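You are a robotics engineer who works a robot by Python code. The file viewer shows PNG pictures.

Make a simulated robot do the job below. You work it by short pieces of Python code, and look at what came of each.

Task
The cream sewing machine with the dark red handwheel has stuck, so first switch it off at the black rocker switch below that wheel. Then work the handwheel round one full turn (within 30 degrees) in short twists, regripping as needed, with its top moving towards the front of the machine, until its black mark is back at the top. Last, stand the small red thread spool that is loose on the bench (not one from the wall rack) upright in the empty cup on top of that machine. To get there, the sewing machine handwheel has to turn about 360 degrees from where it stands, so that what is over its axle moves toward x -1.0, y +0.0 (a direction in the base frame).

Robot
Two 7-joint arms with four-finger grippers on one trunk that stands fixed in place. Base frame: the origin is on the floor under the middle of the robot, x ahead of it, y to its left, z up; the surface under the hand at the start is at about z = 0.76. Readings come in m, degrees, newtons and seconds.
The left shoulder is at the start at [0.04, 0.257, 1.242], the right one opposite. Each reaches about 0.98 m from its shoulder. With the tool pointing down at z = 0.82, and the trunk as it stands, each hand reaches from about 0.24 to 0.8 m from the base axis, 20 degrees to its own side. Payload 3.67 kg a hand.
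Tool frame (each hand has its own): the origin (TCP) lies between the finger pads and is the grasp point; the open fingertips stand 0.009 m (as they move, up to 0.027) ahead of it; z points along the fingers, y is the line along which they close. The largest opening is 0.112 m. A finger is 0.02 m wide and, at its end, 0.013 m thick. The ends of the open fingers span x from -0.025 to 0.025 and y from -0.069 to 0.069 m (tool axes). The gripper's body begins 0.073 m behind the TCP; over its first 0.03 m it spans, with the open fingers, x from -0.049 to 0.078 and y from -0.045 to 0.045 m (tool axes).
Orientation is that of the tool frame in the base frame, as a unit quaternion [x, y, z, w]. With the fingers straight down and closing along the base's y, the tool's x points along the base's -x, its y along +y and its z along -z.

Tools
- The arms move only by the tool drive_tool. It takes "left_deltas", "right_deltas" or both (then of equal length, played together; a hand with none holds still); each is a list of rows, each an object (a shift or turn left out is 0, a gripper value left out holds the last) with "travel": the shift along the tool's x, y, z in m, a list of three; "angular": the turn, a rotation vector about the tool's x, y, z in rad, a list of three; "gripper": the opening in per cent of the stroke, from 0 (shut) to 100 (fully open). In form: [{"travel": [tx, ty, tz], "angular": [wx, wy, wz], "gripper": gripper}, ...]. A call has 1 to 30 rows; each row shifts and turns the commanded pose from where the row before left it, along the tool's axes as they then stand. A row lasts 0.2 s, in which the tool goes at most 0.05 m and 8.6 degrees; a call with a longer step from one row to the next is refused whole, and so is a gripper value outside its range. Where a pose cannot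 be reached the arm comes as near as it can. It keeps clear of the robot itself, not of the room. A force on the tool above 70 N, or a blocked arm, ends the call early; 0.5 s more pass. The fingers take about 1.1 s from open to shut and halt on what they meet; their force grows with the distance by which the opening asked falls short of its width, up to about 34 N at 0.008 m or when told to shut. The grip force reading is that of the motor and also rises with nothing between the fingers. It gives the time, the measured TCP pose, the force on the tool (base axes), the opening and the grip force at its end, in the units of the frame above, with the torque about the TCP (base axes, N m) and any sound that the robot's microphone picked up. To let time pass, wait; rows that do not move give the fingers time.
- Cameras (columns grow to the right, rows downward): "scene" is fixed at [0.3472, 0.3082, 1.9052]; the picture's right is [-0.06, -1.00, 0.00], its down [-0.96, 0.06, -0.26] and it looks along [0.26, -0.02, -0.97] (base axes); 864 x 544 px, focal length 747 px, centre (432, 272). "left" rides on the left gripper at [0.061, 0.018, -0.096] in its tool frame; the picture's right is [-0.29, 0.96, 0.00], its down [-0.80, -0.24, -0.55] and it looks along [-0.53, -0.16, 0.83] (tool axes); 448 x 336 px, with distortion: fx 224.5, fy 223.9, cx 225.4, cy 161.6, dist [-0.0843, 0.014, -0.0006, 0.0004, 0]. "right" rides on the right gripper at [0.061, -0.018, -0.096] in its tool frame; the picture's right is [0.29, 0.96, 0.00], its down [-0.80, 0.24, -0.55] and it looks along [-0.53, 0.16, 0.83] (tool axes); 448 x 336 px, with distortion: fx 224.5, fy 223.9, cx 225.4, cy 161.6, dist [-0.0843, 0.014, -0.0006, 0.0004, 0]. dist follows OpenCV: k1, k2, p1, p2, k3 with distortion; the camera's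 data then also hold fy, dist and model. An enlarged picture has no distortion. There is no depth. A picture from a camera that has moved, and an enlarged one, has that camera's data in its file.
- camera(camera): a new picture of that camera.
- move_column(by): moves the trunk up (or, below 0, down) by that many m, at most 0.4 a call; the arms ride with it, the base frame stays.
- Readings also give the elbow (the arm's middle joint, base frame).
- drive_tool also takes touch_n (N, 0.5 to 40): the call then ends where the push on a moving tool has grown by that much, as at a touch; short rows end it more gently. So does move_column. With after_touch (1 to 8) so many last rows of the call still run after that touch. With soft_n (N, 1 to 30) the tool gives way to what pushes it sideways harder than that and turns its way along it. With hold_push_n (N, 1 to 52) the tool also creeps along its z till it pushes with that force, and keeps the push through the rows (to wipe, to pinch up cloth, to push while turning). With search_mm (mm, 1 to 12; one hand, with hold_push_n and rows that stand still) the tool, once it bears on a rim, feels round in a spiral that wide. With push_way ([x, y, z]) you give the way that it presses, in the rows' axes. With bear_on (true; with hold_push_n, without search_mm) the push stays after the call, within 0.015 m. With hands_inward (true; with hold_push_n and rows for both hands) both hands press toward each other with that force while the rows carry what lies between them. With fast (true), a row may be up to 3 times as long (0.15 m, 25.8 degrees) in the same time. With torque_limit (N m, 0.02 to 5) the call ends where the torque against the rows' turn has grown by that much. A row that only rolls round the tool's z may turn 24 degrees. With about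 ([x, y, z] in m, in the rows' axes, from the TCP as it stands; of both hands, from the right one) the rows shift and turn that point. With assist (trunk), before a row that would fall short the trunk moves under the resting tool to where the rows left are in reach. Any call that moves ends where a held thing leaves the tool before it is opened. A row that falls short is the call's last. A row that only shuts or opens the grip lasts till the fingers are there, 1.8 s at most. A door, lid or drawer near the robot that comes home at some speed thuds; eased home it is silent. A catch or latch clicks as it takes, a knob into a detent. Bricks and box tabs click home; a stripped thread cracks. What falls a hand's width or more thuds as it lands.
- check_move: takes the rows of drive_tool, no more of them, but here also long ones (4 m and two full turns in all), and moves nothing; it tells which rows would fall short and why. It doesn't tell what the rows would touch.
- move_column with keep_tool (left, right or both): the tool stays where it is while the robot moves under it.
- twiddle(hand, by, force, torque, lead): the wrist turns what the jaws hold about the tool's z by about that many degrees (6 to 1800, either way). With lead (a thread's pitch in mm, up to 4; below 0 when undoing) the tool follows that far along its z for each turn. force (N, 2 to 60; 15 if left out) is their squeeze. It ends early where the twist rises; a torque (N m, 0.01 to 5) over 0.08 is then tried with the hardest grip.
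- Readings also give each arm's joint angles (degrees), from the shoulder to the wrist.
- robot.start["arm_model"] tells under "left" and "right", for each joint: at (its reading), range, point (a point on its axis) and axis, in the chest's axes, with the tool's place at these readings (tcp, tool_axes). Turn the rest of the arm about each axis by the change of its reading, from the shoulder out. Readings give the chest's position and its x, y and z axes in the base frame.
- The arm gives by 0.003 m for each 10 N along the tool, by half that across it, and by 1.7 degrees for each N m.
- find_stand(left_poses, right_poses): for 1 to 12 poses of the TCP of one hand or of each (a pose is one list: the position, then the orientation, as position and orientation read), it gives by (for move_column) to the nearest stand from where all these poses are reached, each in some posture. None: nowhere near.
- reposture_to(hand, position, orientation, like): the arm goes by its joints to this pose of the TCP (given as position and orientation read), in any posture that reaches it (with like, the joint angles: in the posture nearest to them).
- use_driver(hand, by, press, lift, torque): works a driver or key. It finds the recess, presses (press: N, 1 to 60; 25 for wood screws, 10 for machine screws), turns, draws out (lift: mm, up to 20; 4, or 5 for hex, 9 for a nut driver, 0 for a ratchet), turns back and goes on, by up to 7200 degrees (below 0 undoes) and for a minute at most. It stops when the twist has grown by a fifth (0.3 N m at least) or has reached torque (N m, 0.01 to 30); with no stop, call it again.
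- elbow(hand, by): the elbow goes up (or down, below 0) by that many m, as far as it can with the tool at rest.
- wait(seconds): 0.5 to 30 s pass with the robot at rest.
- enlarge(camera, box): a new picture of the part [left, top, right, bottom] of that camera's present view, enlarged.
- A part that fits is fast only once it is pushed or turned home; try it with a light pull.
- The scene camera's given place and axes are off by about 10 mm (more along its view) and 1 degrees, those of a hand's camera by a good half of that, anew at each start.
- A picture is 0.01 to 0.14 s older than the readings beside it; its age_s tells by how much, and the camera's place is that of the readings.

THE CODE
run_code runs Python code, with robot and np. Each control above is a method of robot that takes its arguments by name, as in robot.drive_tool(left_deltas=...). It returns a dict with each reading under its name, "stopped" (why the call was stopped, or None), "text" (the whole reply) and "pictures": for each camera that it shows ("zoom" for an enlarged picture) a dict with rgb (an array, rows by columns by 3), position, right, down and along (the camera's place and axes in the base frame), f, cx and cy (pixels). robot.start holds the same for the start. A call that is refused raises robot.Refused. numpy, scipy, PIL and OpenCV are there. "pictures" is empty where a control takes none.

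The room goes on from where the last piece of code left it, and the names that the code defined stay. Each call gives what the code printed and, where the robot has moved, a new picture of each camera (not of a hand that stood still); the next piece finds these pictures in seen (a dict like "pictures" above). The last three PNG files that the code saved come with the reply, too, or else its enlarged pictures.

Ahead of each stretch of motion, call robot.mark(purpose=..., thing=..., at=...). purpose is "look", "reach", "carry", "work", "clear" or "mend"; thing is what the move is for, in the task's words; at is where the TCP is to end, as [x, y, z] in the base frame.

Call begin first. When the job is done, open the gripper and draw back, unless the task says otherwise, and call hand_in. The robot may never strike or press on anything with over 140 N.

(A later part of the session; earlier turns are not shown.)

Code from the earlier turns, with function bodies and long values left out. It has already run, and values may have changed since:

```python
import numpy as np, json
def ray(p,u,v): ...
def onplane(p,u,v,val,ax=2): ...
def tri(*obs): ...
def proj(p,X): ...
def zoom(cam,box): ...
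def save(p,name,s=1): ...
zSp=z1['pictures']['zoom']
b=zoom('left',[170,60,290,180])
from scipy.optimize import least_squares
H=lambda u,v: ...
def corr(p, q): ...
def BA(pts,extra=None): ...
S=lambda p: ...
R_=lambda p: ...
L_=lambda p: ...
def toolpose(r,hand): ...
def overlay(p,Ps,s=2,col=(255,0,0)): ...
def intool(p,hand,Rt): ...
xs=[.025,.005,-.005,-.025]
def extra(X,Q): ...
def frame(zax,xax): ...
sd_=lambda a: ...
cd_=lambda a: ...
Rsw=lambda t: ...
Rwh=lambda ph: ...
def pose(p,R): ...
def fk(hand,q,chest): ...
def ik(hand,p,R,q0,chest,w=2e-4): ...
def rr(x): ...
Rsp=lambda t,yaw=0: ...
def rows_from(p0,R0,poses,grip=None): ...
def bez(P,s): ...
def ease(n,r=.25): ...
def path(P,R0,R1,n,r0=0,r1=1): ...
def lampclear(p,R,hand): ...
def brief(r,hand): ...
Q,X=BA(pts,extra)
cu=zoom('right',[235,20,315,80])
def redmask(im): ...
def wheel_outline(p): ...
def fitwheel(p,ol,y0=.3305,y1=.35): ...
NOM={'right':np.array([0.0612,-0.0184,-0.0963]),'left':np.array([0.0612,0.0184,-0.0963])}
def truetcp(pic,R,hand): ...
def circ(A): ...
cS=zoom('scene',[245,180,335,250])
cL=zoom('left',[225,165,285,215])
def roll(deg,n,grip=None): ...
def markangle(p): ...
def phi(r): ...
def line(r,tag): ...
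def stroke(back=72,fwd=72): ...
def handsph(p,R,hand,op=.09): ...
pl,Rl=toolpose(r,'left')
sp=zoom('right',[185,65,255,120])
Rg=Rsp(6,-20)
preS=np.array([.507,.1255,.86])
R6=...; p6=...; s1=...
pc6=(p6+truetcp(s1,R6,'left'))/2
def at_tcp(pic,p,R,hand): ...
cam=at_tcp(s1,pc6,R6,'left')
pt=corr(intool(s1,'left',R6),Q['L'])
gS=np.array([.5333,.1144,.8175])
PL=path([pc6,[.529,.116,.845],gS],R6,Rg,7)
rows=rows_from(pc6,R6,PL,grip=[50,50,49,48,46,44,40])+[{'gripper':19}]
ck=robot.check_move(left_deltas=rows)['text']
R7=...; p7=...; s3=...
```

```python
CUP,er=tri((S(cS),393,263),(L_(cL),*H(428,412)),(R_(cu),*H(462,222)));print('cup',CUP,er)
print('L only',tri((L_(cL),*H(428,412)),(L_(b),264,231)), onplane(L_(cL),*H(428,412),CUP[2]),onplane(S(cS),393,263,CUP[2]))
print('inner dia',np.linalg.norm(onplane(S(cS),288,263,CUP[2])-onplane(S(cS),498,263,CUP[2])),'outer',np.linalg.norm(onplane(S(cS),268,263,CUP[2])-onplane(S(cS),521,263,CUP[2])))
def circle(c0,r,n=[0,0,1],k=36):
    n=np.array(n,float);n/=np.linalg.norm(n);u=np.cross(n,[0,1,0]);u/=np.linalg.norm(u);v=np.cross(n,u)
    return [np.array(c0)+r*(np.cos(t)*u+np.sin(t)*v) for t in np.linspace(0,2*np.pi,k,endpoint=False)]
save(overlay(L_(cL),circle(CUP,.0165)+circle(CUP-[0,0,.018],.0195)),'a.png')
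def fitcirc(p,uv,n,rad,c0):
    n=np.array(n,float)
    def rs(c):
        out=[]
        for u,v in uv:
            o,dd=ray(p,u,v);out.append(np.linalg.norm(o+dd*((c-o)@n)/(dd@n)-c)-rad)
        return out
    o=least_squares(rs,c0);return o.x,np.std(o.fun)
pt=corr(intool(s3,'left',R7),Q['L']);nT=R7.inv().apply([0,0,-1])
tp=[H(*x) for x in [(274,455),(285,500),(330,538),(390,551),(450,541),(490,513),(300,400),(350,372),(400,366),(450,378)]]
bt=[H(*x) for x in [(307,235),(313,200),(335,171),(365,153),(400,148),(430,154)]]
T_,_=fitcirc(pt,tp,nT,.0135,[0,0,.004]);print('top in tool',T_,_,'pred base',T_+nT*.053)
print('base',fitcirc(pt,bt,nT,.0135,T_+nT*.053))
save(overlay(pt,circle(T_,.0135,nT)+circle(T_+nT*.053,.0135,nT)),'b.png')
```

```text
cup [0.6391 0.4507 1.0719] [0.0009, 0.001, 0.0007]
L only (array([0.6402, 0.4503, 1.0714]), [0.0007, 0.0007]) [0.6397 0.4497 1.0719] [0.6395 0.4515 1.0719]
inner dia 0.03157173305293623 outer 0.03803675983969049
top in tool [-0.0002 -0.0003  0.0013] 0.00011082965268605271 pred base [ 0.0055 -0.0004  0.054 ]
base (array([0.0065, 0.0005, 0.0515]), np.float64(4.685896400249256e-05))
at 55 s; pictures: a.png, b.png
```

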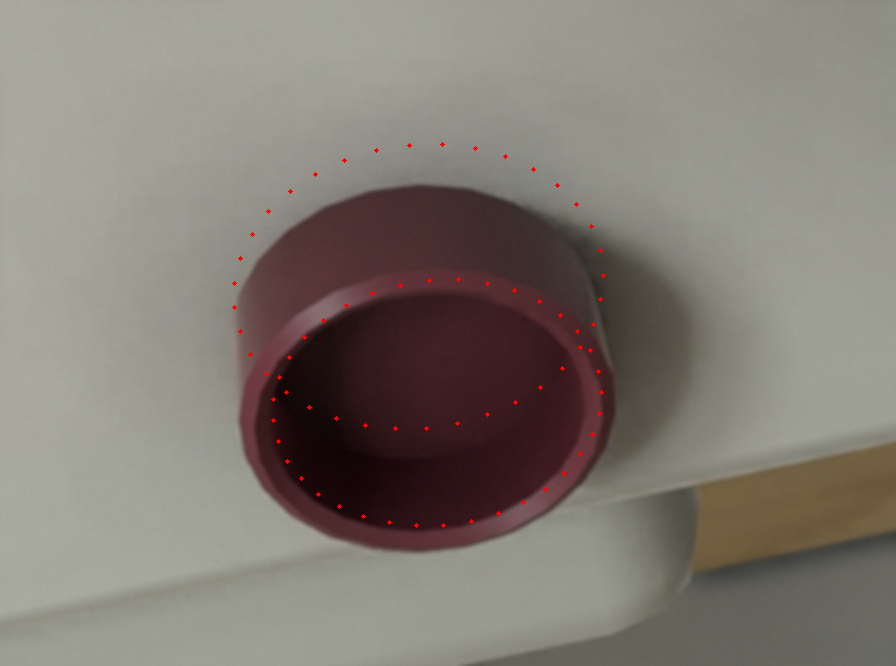

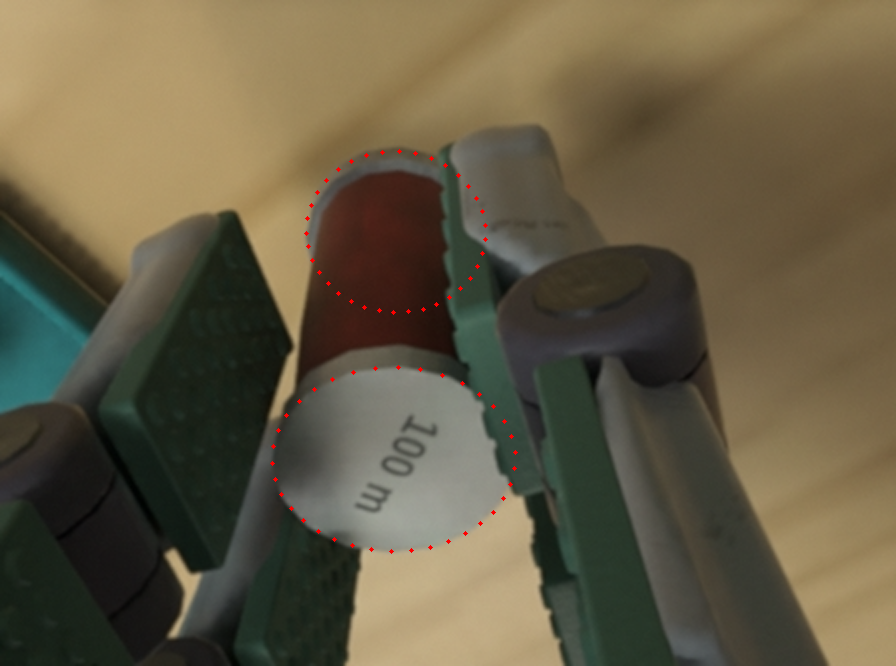

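```python
BT=np.array([.0058,0,.0545])
pc7=(p7+truetcp(s3,R7,'left')+gS)/3
over=np.array([.6395,.4505,1.072+.012])-Rg.apply(BT)
PL=path([pc7,pc7+[0,0,.07],[.42,.14,.88],[.47,.24,1.26],[.63,.44,1.22],over],R7,Rg,24)
def boxd(P,lo,hi): return np.linalg.norm(np.maximum(0,np.maximum(np.array(lo)-P,P-np.array(hi))))
mc=[]
for p,R in PL:
    bb=p+R.apply(BT)
    mc.append([lampclear(p,R,'left'),min(boxd(bb,[.525,.32,.76],[.72,.72,1.06])-.014,min(boxd(c_,[.525,.32,.76],[.72,.72,1.06])-r_ for c_,r_ in handsph(p,R,'left',.027))),boxd(bb,[.468,.165,.76],[.537,.235,.812])-.014,boxd(bb,[.47,.12,.76],[.495,.145,.785])-.014])
    print(p,np.round(mc[-1],3))
rows=rows_from(pc7,R7,PL)
ck=robot.check_move(left_deltas=rows_from(pc7,R7,PL+[(over-[0,0,.03],Rg)]))['text'];print(ck)
mc=np.array(mc)
if 'every row is in reach' in ck and mc[:,0].min()>.03 and mc[:-3,1].min()>.02 and mc[:,2:].min()>.02:
    robot.mark(purpose='carry',thing='small red thread spool',at=[float(v) for v in over-[0,0,.024]])
    r=robot.drive_tool(left_deltas=rows);brief(r,'left')
    r8=r;p8,R8=toolpose(r,'left')
    s5=zoom('left',[150,70,300,210]);s6=zoom('scene',[245,165,335,245])
    save(s5,'a.png',2);save(s6,'b.png');print(truetcp(s5,R8,'left'),over)
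```

```text
[0.5338 0.1136 0.8199] [0.052 0.141 0.037 0.025]
[0.5327 0.1139 0.8283] [0.048 0.141 0.037 0.024]
[0.5283 0.1154 0.8416] [0.045 0.139 0.036 0.02 ]
[0.5198 0.1193 0.8589] [0.045 0.136 0.032 0.017]
[0.5093 0.1265 0.8809] [0.051 0.13  0.027 0.029]
[0.4993 0.1374 0.9081] [0.063 0.121 0.036 0.054]
[0.4922 0.1512 0.9381] [0.074 0.109 0.059 0.084]
[0.4888 0.1664 0.9681] [0.066 0.095 0.087 0.116]
[0.4884 0.1829 0.9976] [0.064 0.084 0.117 0.148]
[0.4907 0.2005 1.0264] [0.069 0.079 0.146 0.181]
[0.4955 0.2192 1.0541] [0.078 0.064 0.173 0.213]
[0.5026 0.2392 1.0805] [0.092 0.043 0.2   0.245]
[0.5118 0.2603 1.1051] [0.088 0.033 0.226 0.276]
[0.5232 0.2828 1.1277] [0.088 0.025 0.251 0.306]
[0.5367 0.3065 1.1476] [0.097 0.021 0.276 0.336]
[0.5523 0.3316 1.164 ] [0.11  0.035 0.299 0.364]
[0.5698 0.3579 1.176 ] [0.125 0.047 0.32  0.391]
[0.589  0.385  1.1819] [0.142 0.053 0.339 0.414]
[0.6074 0.4098 1.1803] [0.158 0.051 0.352 0.432]
[0.622  0.4288 1.1722] [0.17  0.043 0.358 0.441]
[0.632  0.4413 1.1607] [0.178 0.032 0.357 0.444]
[0.6372 0.4477 1.1494] [0.181 0.021 0.354 0.442]
[0.6392 0.45   1.1416] [0.182 0.013 0.35  0.439]
[0.6396 0.4505 1.1388] [0.182 0.01  0.348 0.437]
every row is in reach
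at 55 s; pictures: scene
```

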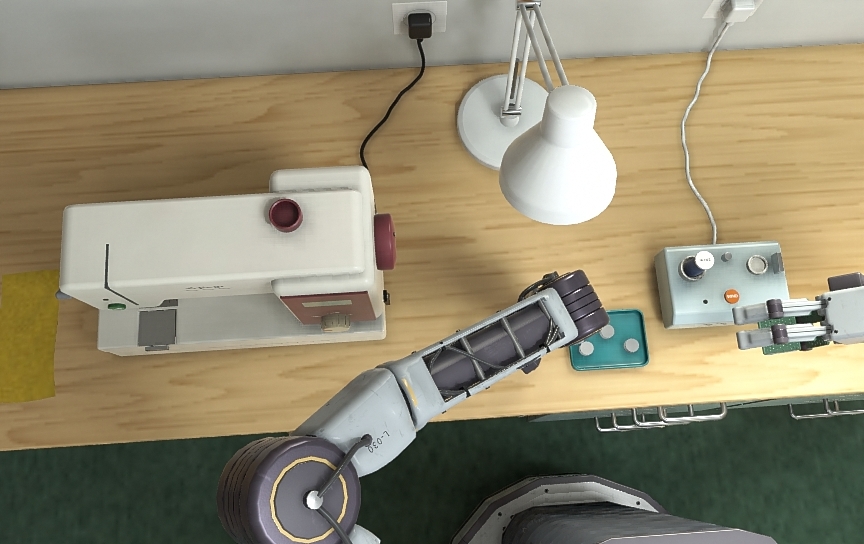

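```python
PL=path([pc7,pc7+[0,0,.085],[.42,.135,.91],[.47,.23,1.27],[.63,.44,1.22],over],R7,Rg,24)
mc=[]
for p,R in PL:
    bb=p+R.apply(BT)
    mc.append([lampclear(p,R,'left'),min(boxd(bb,[.525,.32,.76],[.72,.72,1.06])-.014,min(boxd(c_,[.525,.32,.76],[.72,.72,1.06])-r_ for c_,r_ in handsph(p,R,'left',.027))),boxd(bb,[.468,.165,.76],[.537,.235,.812])-.014,boxd(bb,[.47,.12,.76],[.495,.145,.785])-.014])
mc=np.array(mc);print(mc[:-3].min(0))
rows=rows_from(pc7,R7,PL)
ck=robot.check_move(left_deltas=rows_from(pc7,R7,PL+[(over-[0,0,.03],Rg)]))['text'];print(ck)
if 'every row is in reach' in ck and mc[:,0].min()>.03 and mc[:-3,1:].min()>.018:
    robot.mark(purpose='carry',thing='small red thread spool',at=[float(v) for v in over-[0,0,.024]])
    r=robot.drive_tool(left_deltas=rows);brief(r,'left')
    r8=r;p8,R8=toolpose(r,'left')
    s5=zoom('left',[150,70,300,210]);s6=zoom('scene',[245,165,335,245])
    save(s5,'a.png',2);save(s6,'b.png');print(truetcp(s5,R8,'left'),over)
```

```text
[0.0418 0.0313 0.0319 0.0213]
every row is in reach
t 60.8 stopped None
  position [0.6423, 0.4503, 1.1373]
  orientation [0.174, 0.983, -0.009, 0.05]
  force [0.5, -0.5, -0.6]
  moment [-0.01, -0.01, 0.01]
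  grip_width 0.0262
  grasp_force 16.3
  joint angles [-46.1, 130.8, 57.6, 65.8, 114.5, -97.8, -8.5]
  elbow [0.2304, 0.5058, 1.2565]
  chest [0.0046, 0.0005, 1.0909]
[0.642  0.4499 1.1383] [0.6396 0.4505 1.1388]
at 61 s; pictures: scene, left, a.png, b.png
```

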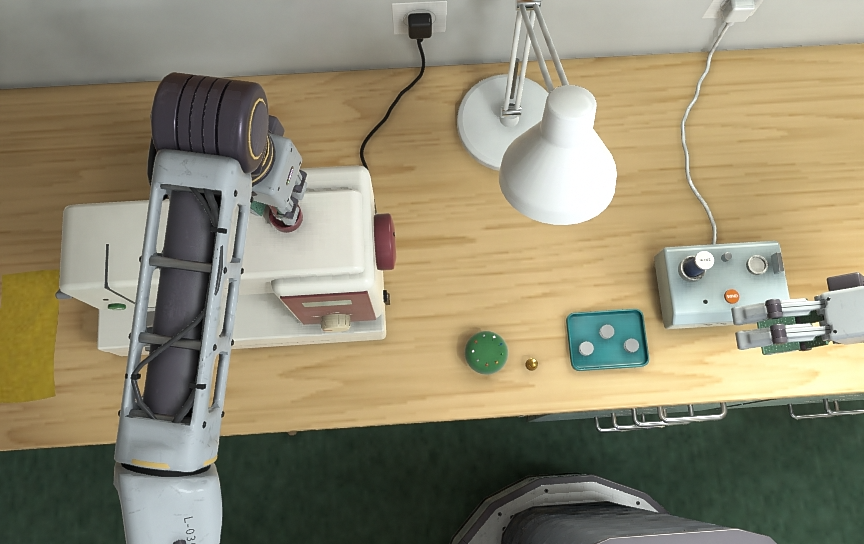

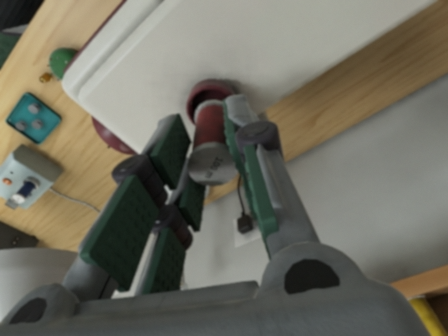

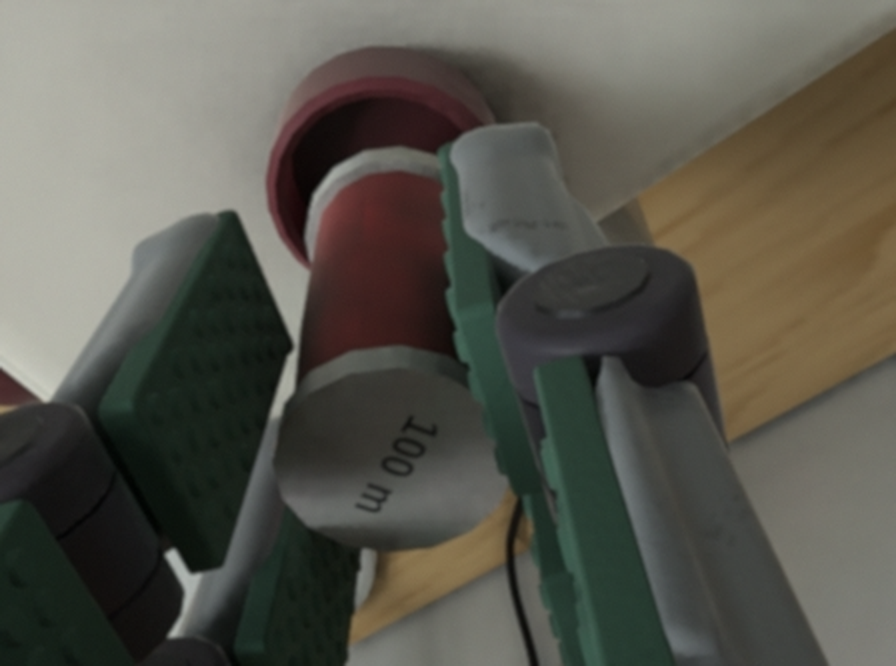

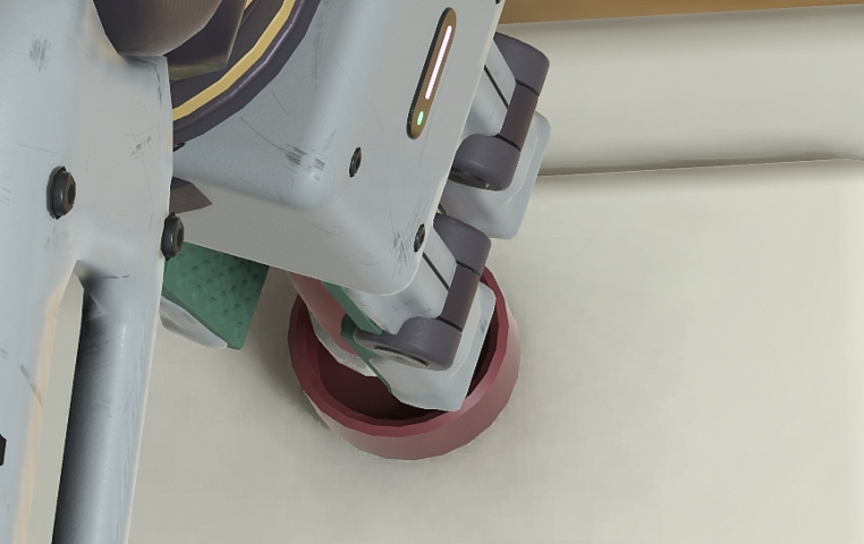

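```python
pc8=(p8+truetcp(s5,R8,'left'))/2
cam=at_tcp(s5,pc8,R8,'left')
inn=[H(*x) for x in [(293,175),(299,146),(320,118),(350,101),(385,96),(420,102),(450,119),(298,198)]]
out=[H(*x) for x in [(266,185),(272,215),(288,246),(270,155)]]
def cfit(p,uv,zz,rad):
    A=np.array([onplane(p,u,v,zz) for u,v in uv])[:,:2]
    o=least_squares(lambda x:np.hypot(*(A-x).T)-rad,[.64,.45]);return o.x,round(float(np.std(o.fun)),5)
for zz in (1.070,1.072,1.074):
    print(zz,'cup by left',cfit(cam,inn+out,zz,np.array([.0156]*8+[.0188]*4)),'scene',onplane(S(cS),393,263,zz)[:2])
foot=pc8+R8.apply(BT);print('foot',foot)
for dz in(-.002,0,.002):
    print(dz,'foot by left',cfit(cam,bt,foot[2]+dz,.0135),'scene',cfit(S(s6),[(310,320),(320,343),(338,362),(362,376)],foot[2]+dz,.0135))
save(overlay(S(s6),circle(foot,.0135)+circle([.6395,.4515,1.072],.0157),s=1),'a.png')
```

```text
1.07 cup by left (array([0.6405, 0.4494]), 0.00046) scene [0.6402 0.4518]
1.072 cup by left (array([0.64, 0.45]), 0.00044) scene [0.6395 0.4515]
1.074 cup by left (array([0.6395, 0.4507]), 0.00044) scene [0.6388 0.4512]
foot [0.6419 0.4502 1.083 ]
-0.002 foot by left (array([0.6425, 0.4497]), 0.00011) scene (array([0.6416, 0.4514]), 0.00012)
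0 foot by left (array([0.6419, 0.4504]), 7e-05) scene (array([0.6409, 0.4511]), 0.00012)
0.002 foot by left (array([0.6413, 0.451 ]), 5e-05) scene (array([0.6402, 0.4507]), 0.00012)
at 61 s; pictures: a.png
```

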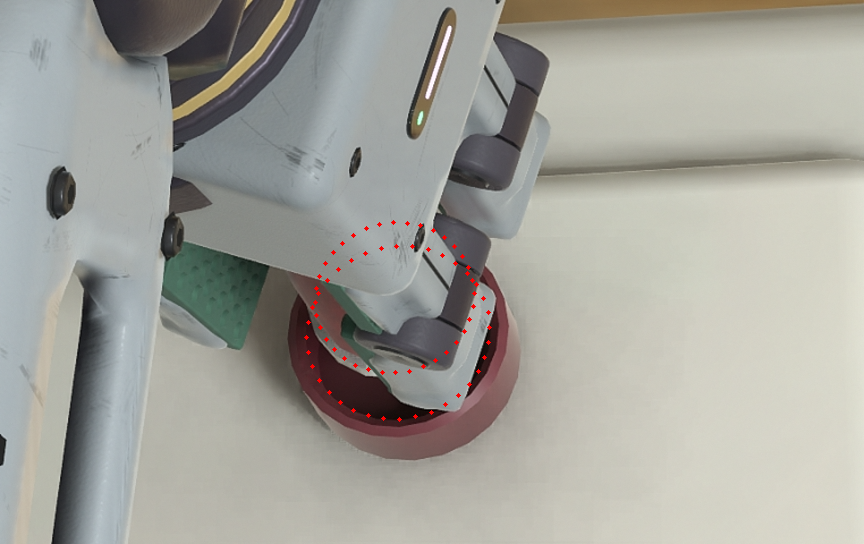

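```python
robot.mark(purpose='carry',thing='small red thread spool',at=[.6405,.450,1.114])
W=[pc8+[-.001,0,-.003],pc8+[-.0016,0,-.006]]+[pc8+[-.0016,0,-z_] for z_ in (.009,.012,.015,.018,.02,.022,.0235,.025,.0265,.028)]
r=robot.drive_tool(left_deltas=rows_from(pc8,R8,[(w_,R8) for w_ in W]),touch_n=2.5);brief(r,'left');print([l for l in r['text'].split('\n') if 'touch' in l or 'heard' in l])
r9=r;p9,R9=toolpose(r,'left')
s7=zoom('left',[150,70,300,210]);s8=zoom('scene',[245,165,335,245])
save(s7,'a.png',2);save(s8,'b.png');print(truetcp(s7,R9,'left'),p9+R9.apply(BT))
```

```text
t 62.9 stopped stopped in row 8 (left hand): the force on the tool changed by as much as was asked; the commanded pose now lies on the row's line, as far along as the tool got
  position [0.6406, 0.4487, 1.1197]
  orientation [0.174, 0.983, -0.009, 0.05]
  force [0.5, 1.2, 0.3]
  moment [-0.01, 0.01, -0.01]
  grip_width 0.0262
  grasp_force 16.7
  joint angles [-46.3, 129.2, 56.9, 68.7, 114.0, -96.1, -7.5]
  elbow [0.2278, 0.512, 1.2463]
  chest [0.0045, 0.0005, 1.0909]
[]
[0.6385 0.4475 1.1187] [0.6404 0.4488 1.0649]
at 63 s; pictures: scene, left, a.png, b.png
```

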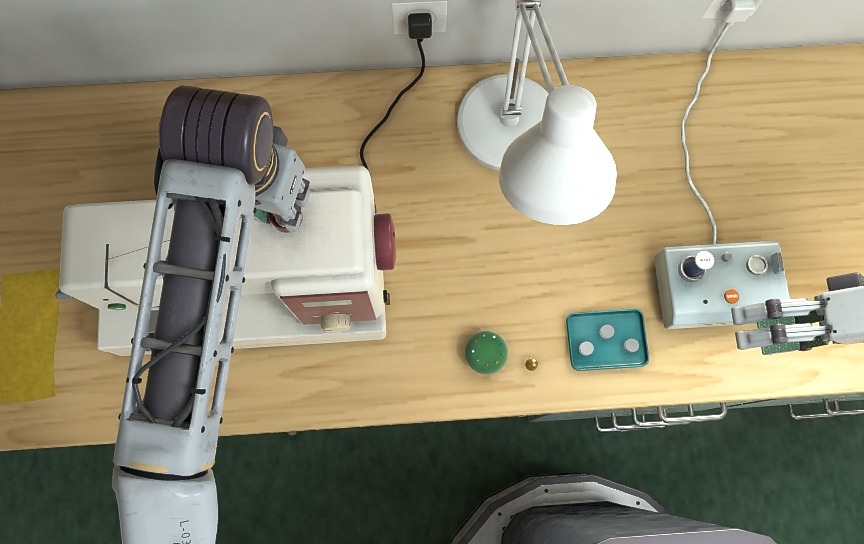

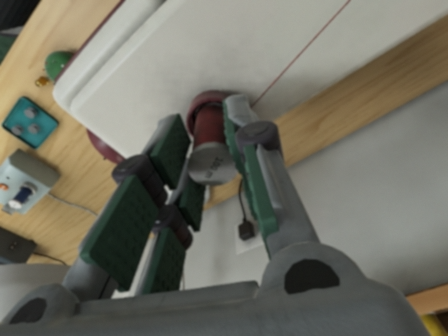

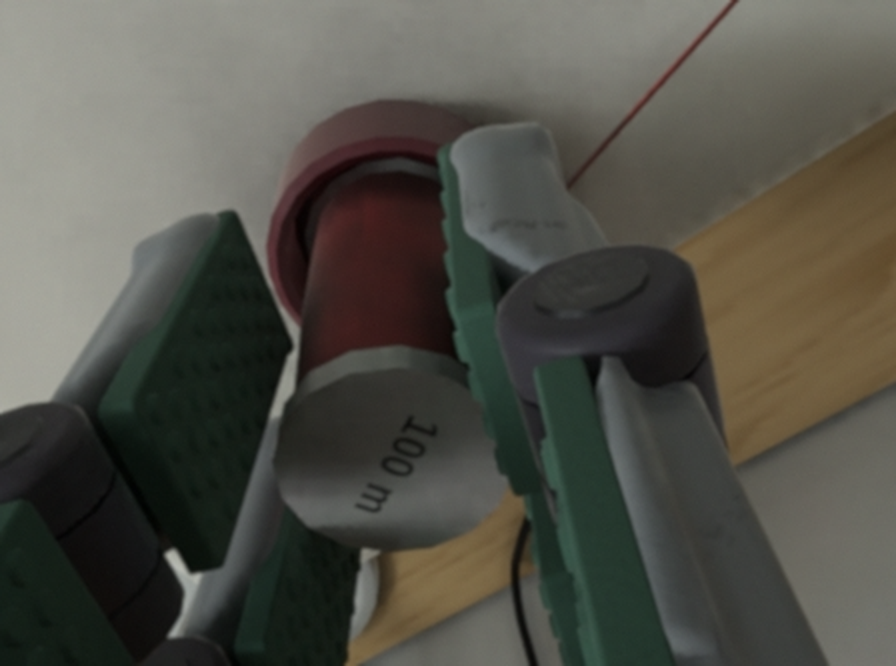

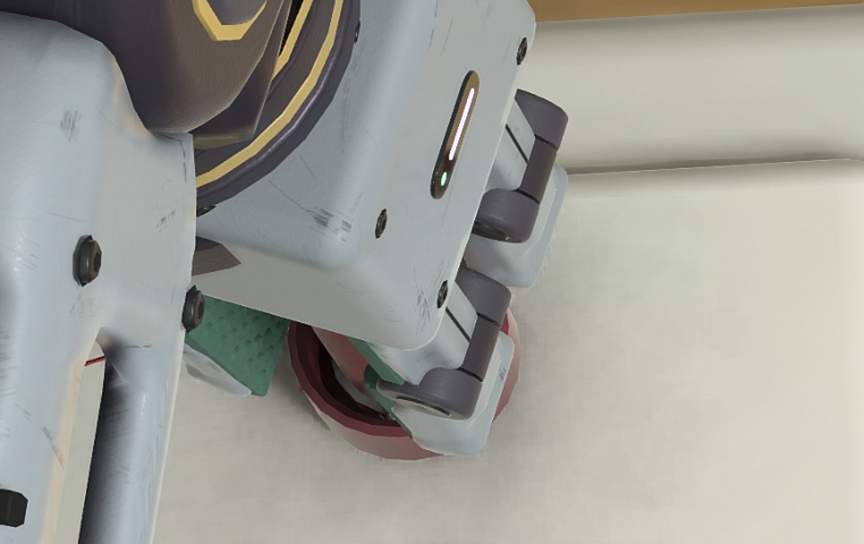

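```python
endp=np.array([.52,.49,1.22])
PL=path([p9,p9+[0,0,.07],[.62,.457,1.22],endp],R9,R9,10)
rows=[{'gripper':45}]+rows_from(p9,R9,PL,grip=list(np.clip(np.linspace(52,115,10),0,100)))
ck=robot.check_move(left_deltas=rows)['text'];print(ck)
if 'every row is in reach' in ck:
    robot.mark(purpose='clear',thing='small red thread spool',at=[float(v) for v in endp])
    r=robot.drive_tool(left_deltas=rows);brief(r,'left');print([l for l in r['text'].split('\n') if 'heard' in l])
    pL_=robot.camera(camera='left')['pictures']['left'];u,v=proj(L_(pL_),[.64,.45,1.085])
    e1_=zoom('left',[int(u-50),int(v-40),int(u+50),int(v+40)]);e2_=zoom('scene',[250,170,420,330]);e3_=zoom('right',[250,97,295,130])
    save(e1_,'a.png',2);save(e2_,'b.png');save(e3_,'c.png')
```

```text
every row is in reach
t 65.6 stopped None
  position [0.5191, 0.4905, 1.2189]
  orientation [0.174, 0.983, -0.011, 0.051]
  force [0.0, 0.6, -0.2]
  moment [-0.03, -0.03, 0.05]
  grip_width 0.112
  grasp_force 0.0
  joint angles [-25.2, 119.4, 51.3, 78.6, 114.9, -109.4, -6.8]
  elbow [0.1406, 0.5484, 1.2597]
  chest [0.0041, 0.0011, 1.0898]
[]
at 66 s; pictures: scene, left, a.png, b.png, c.png
```

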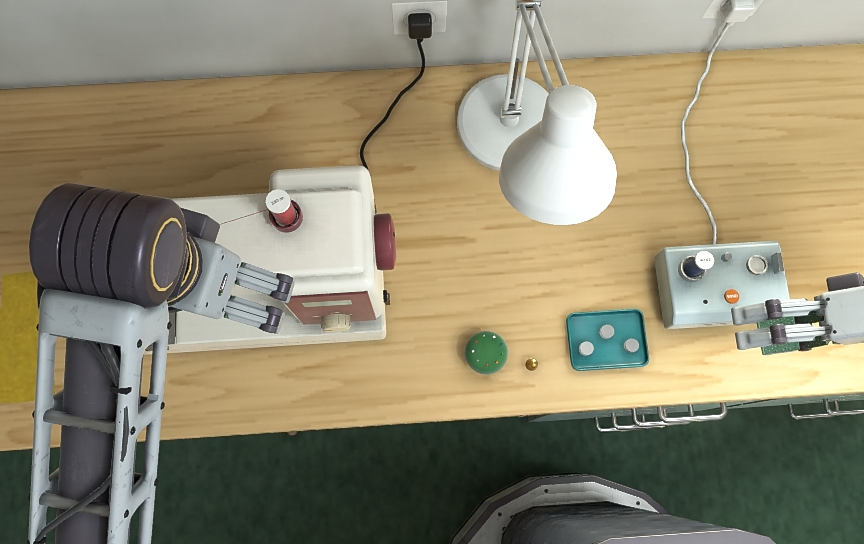

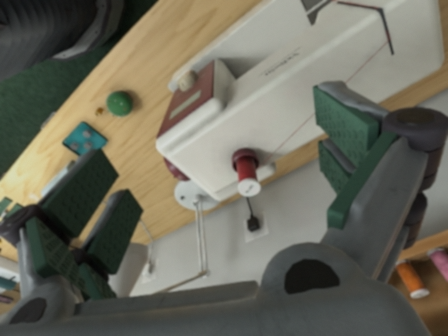

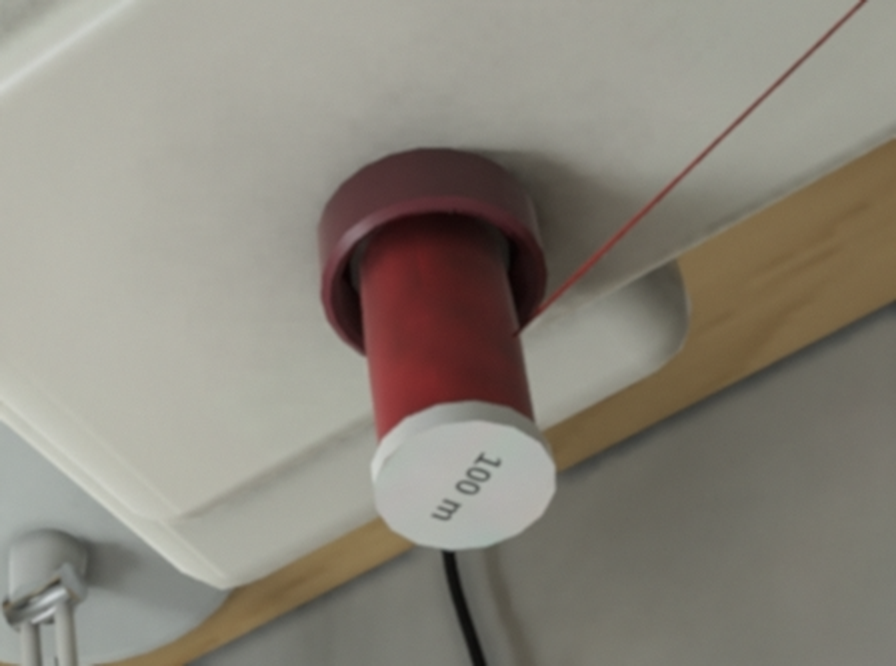

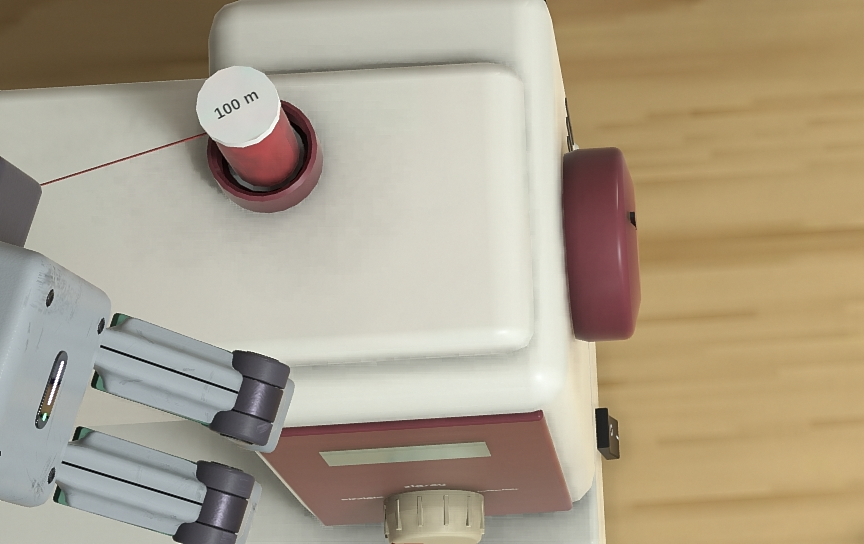

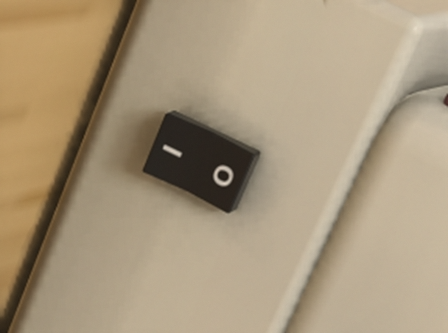

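Request:
hand_in()

```text
Handed in.
```

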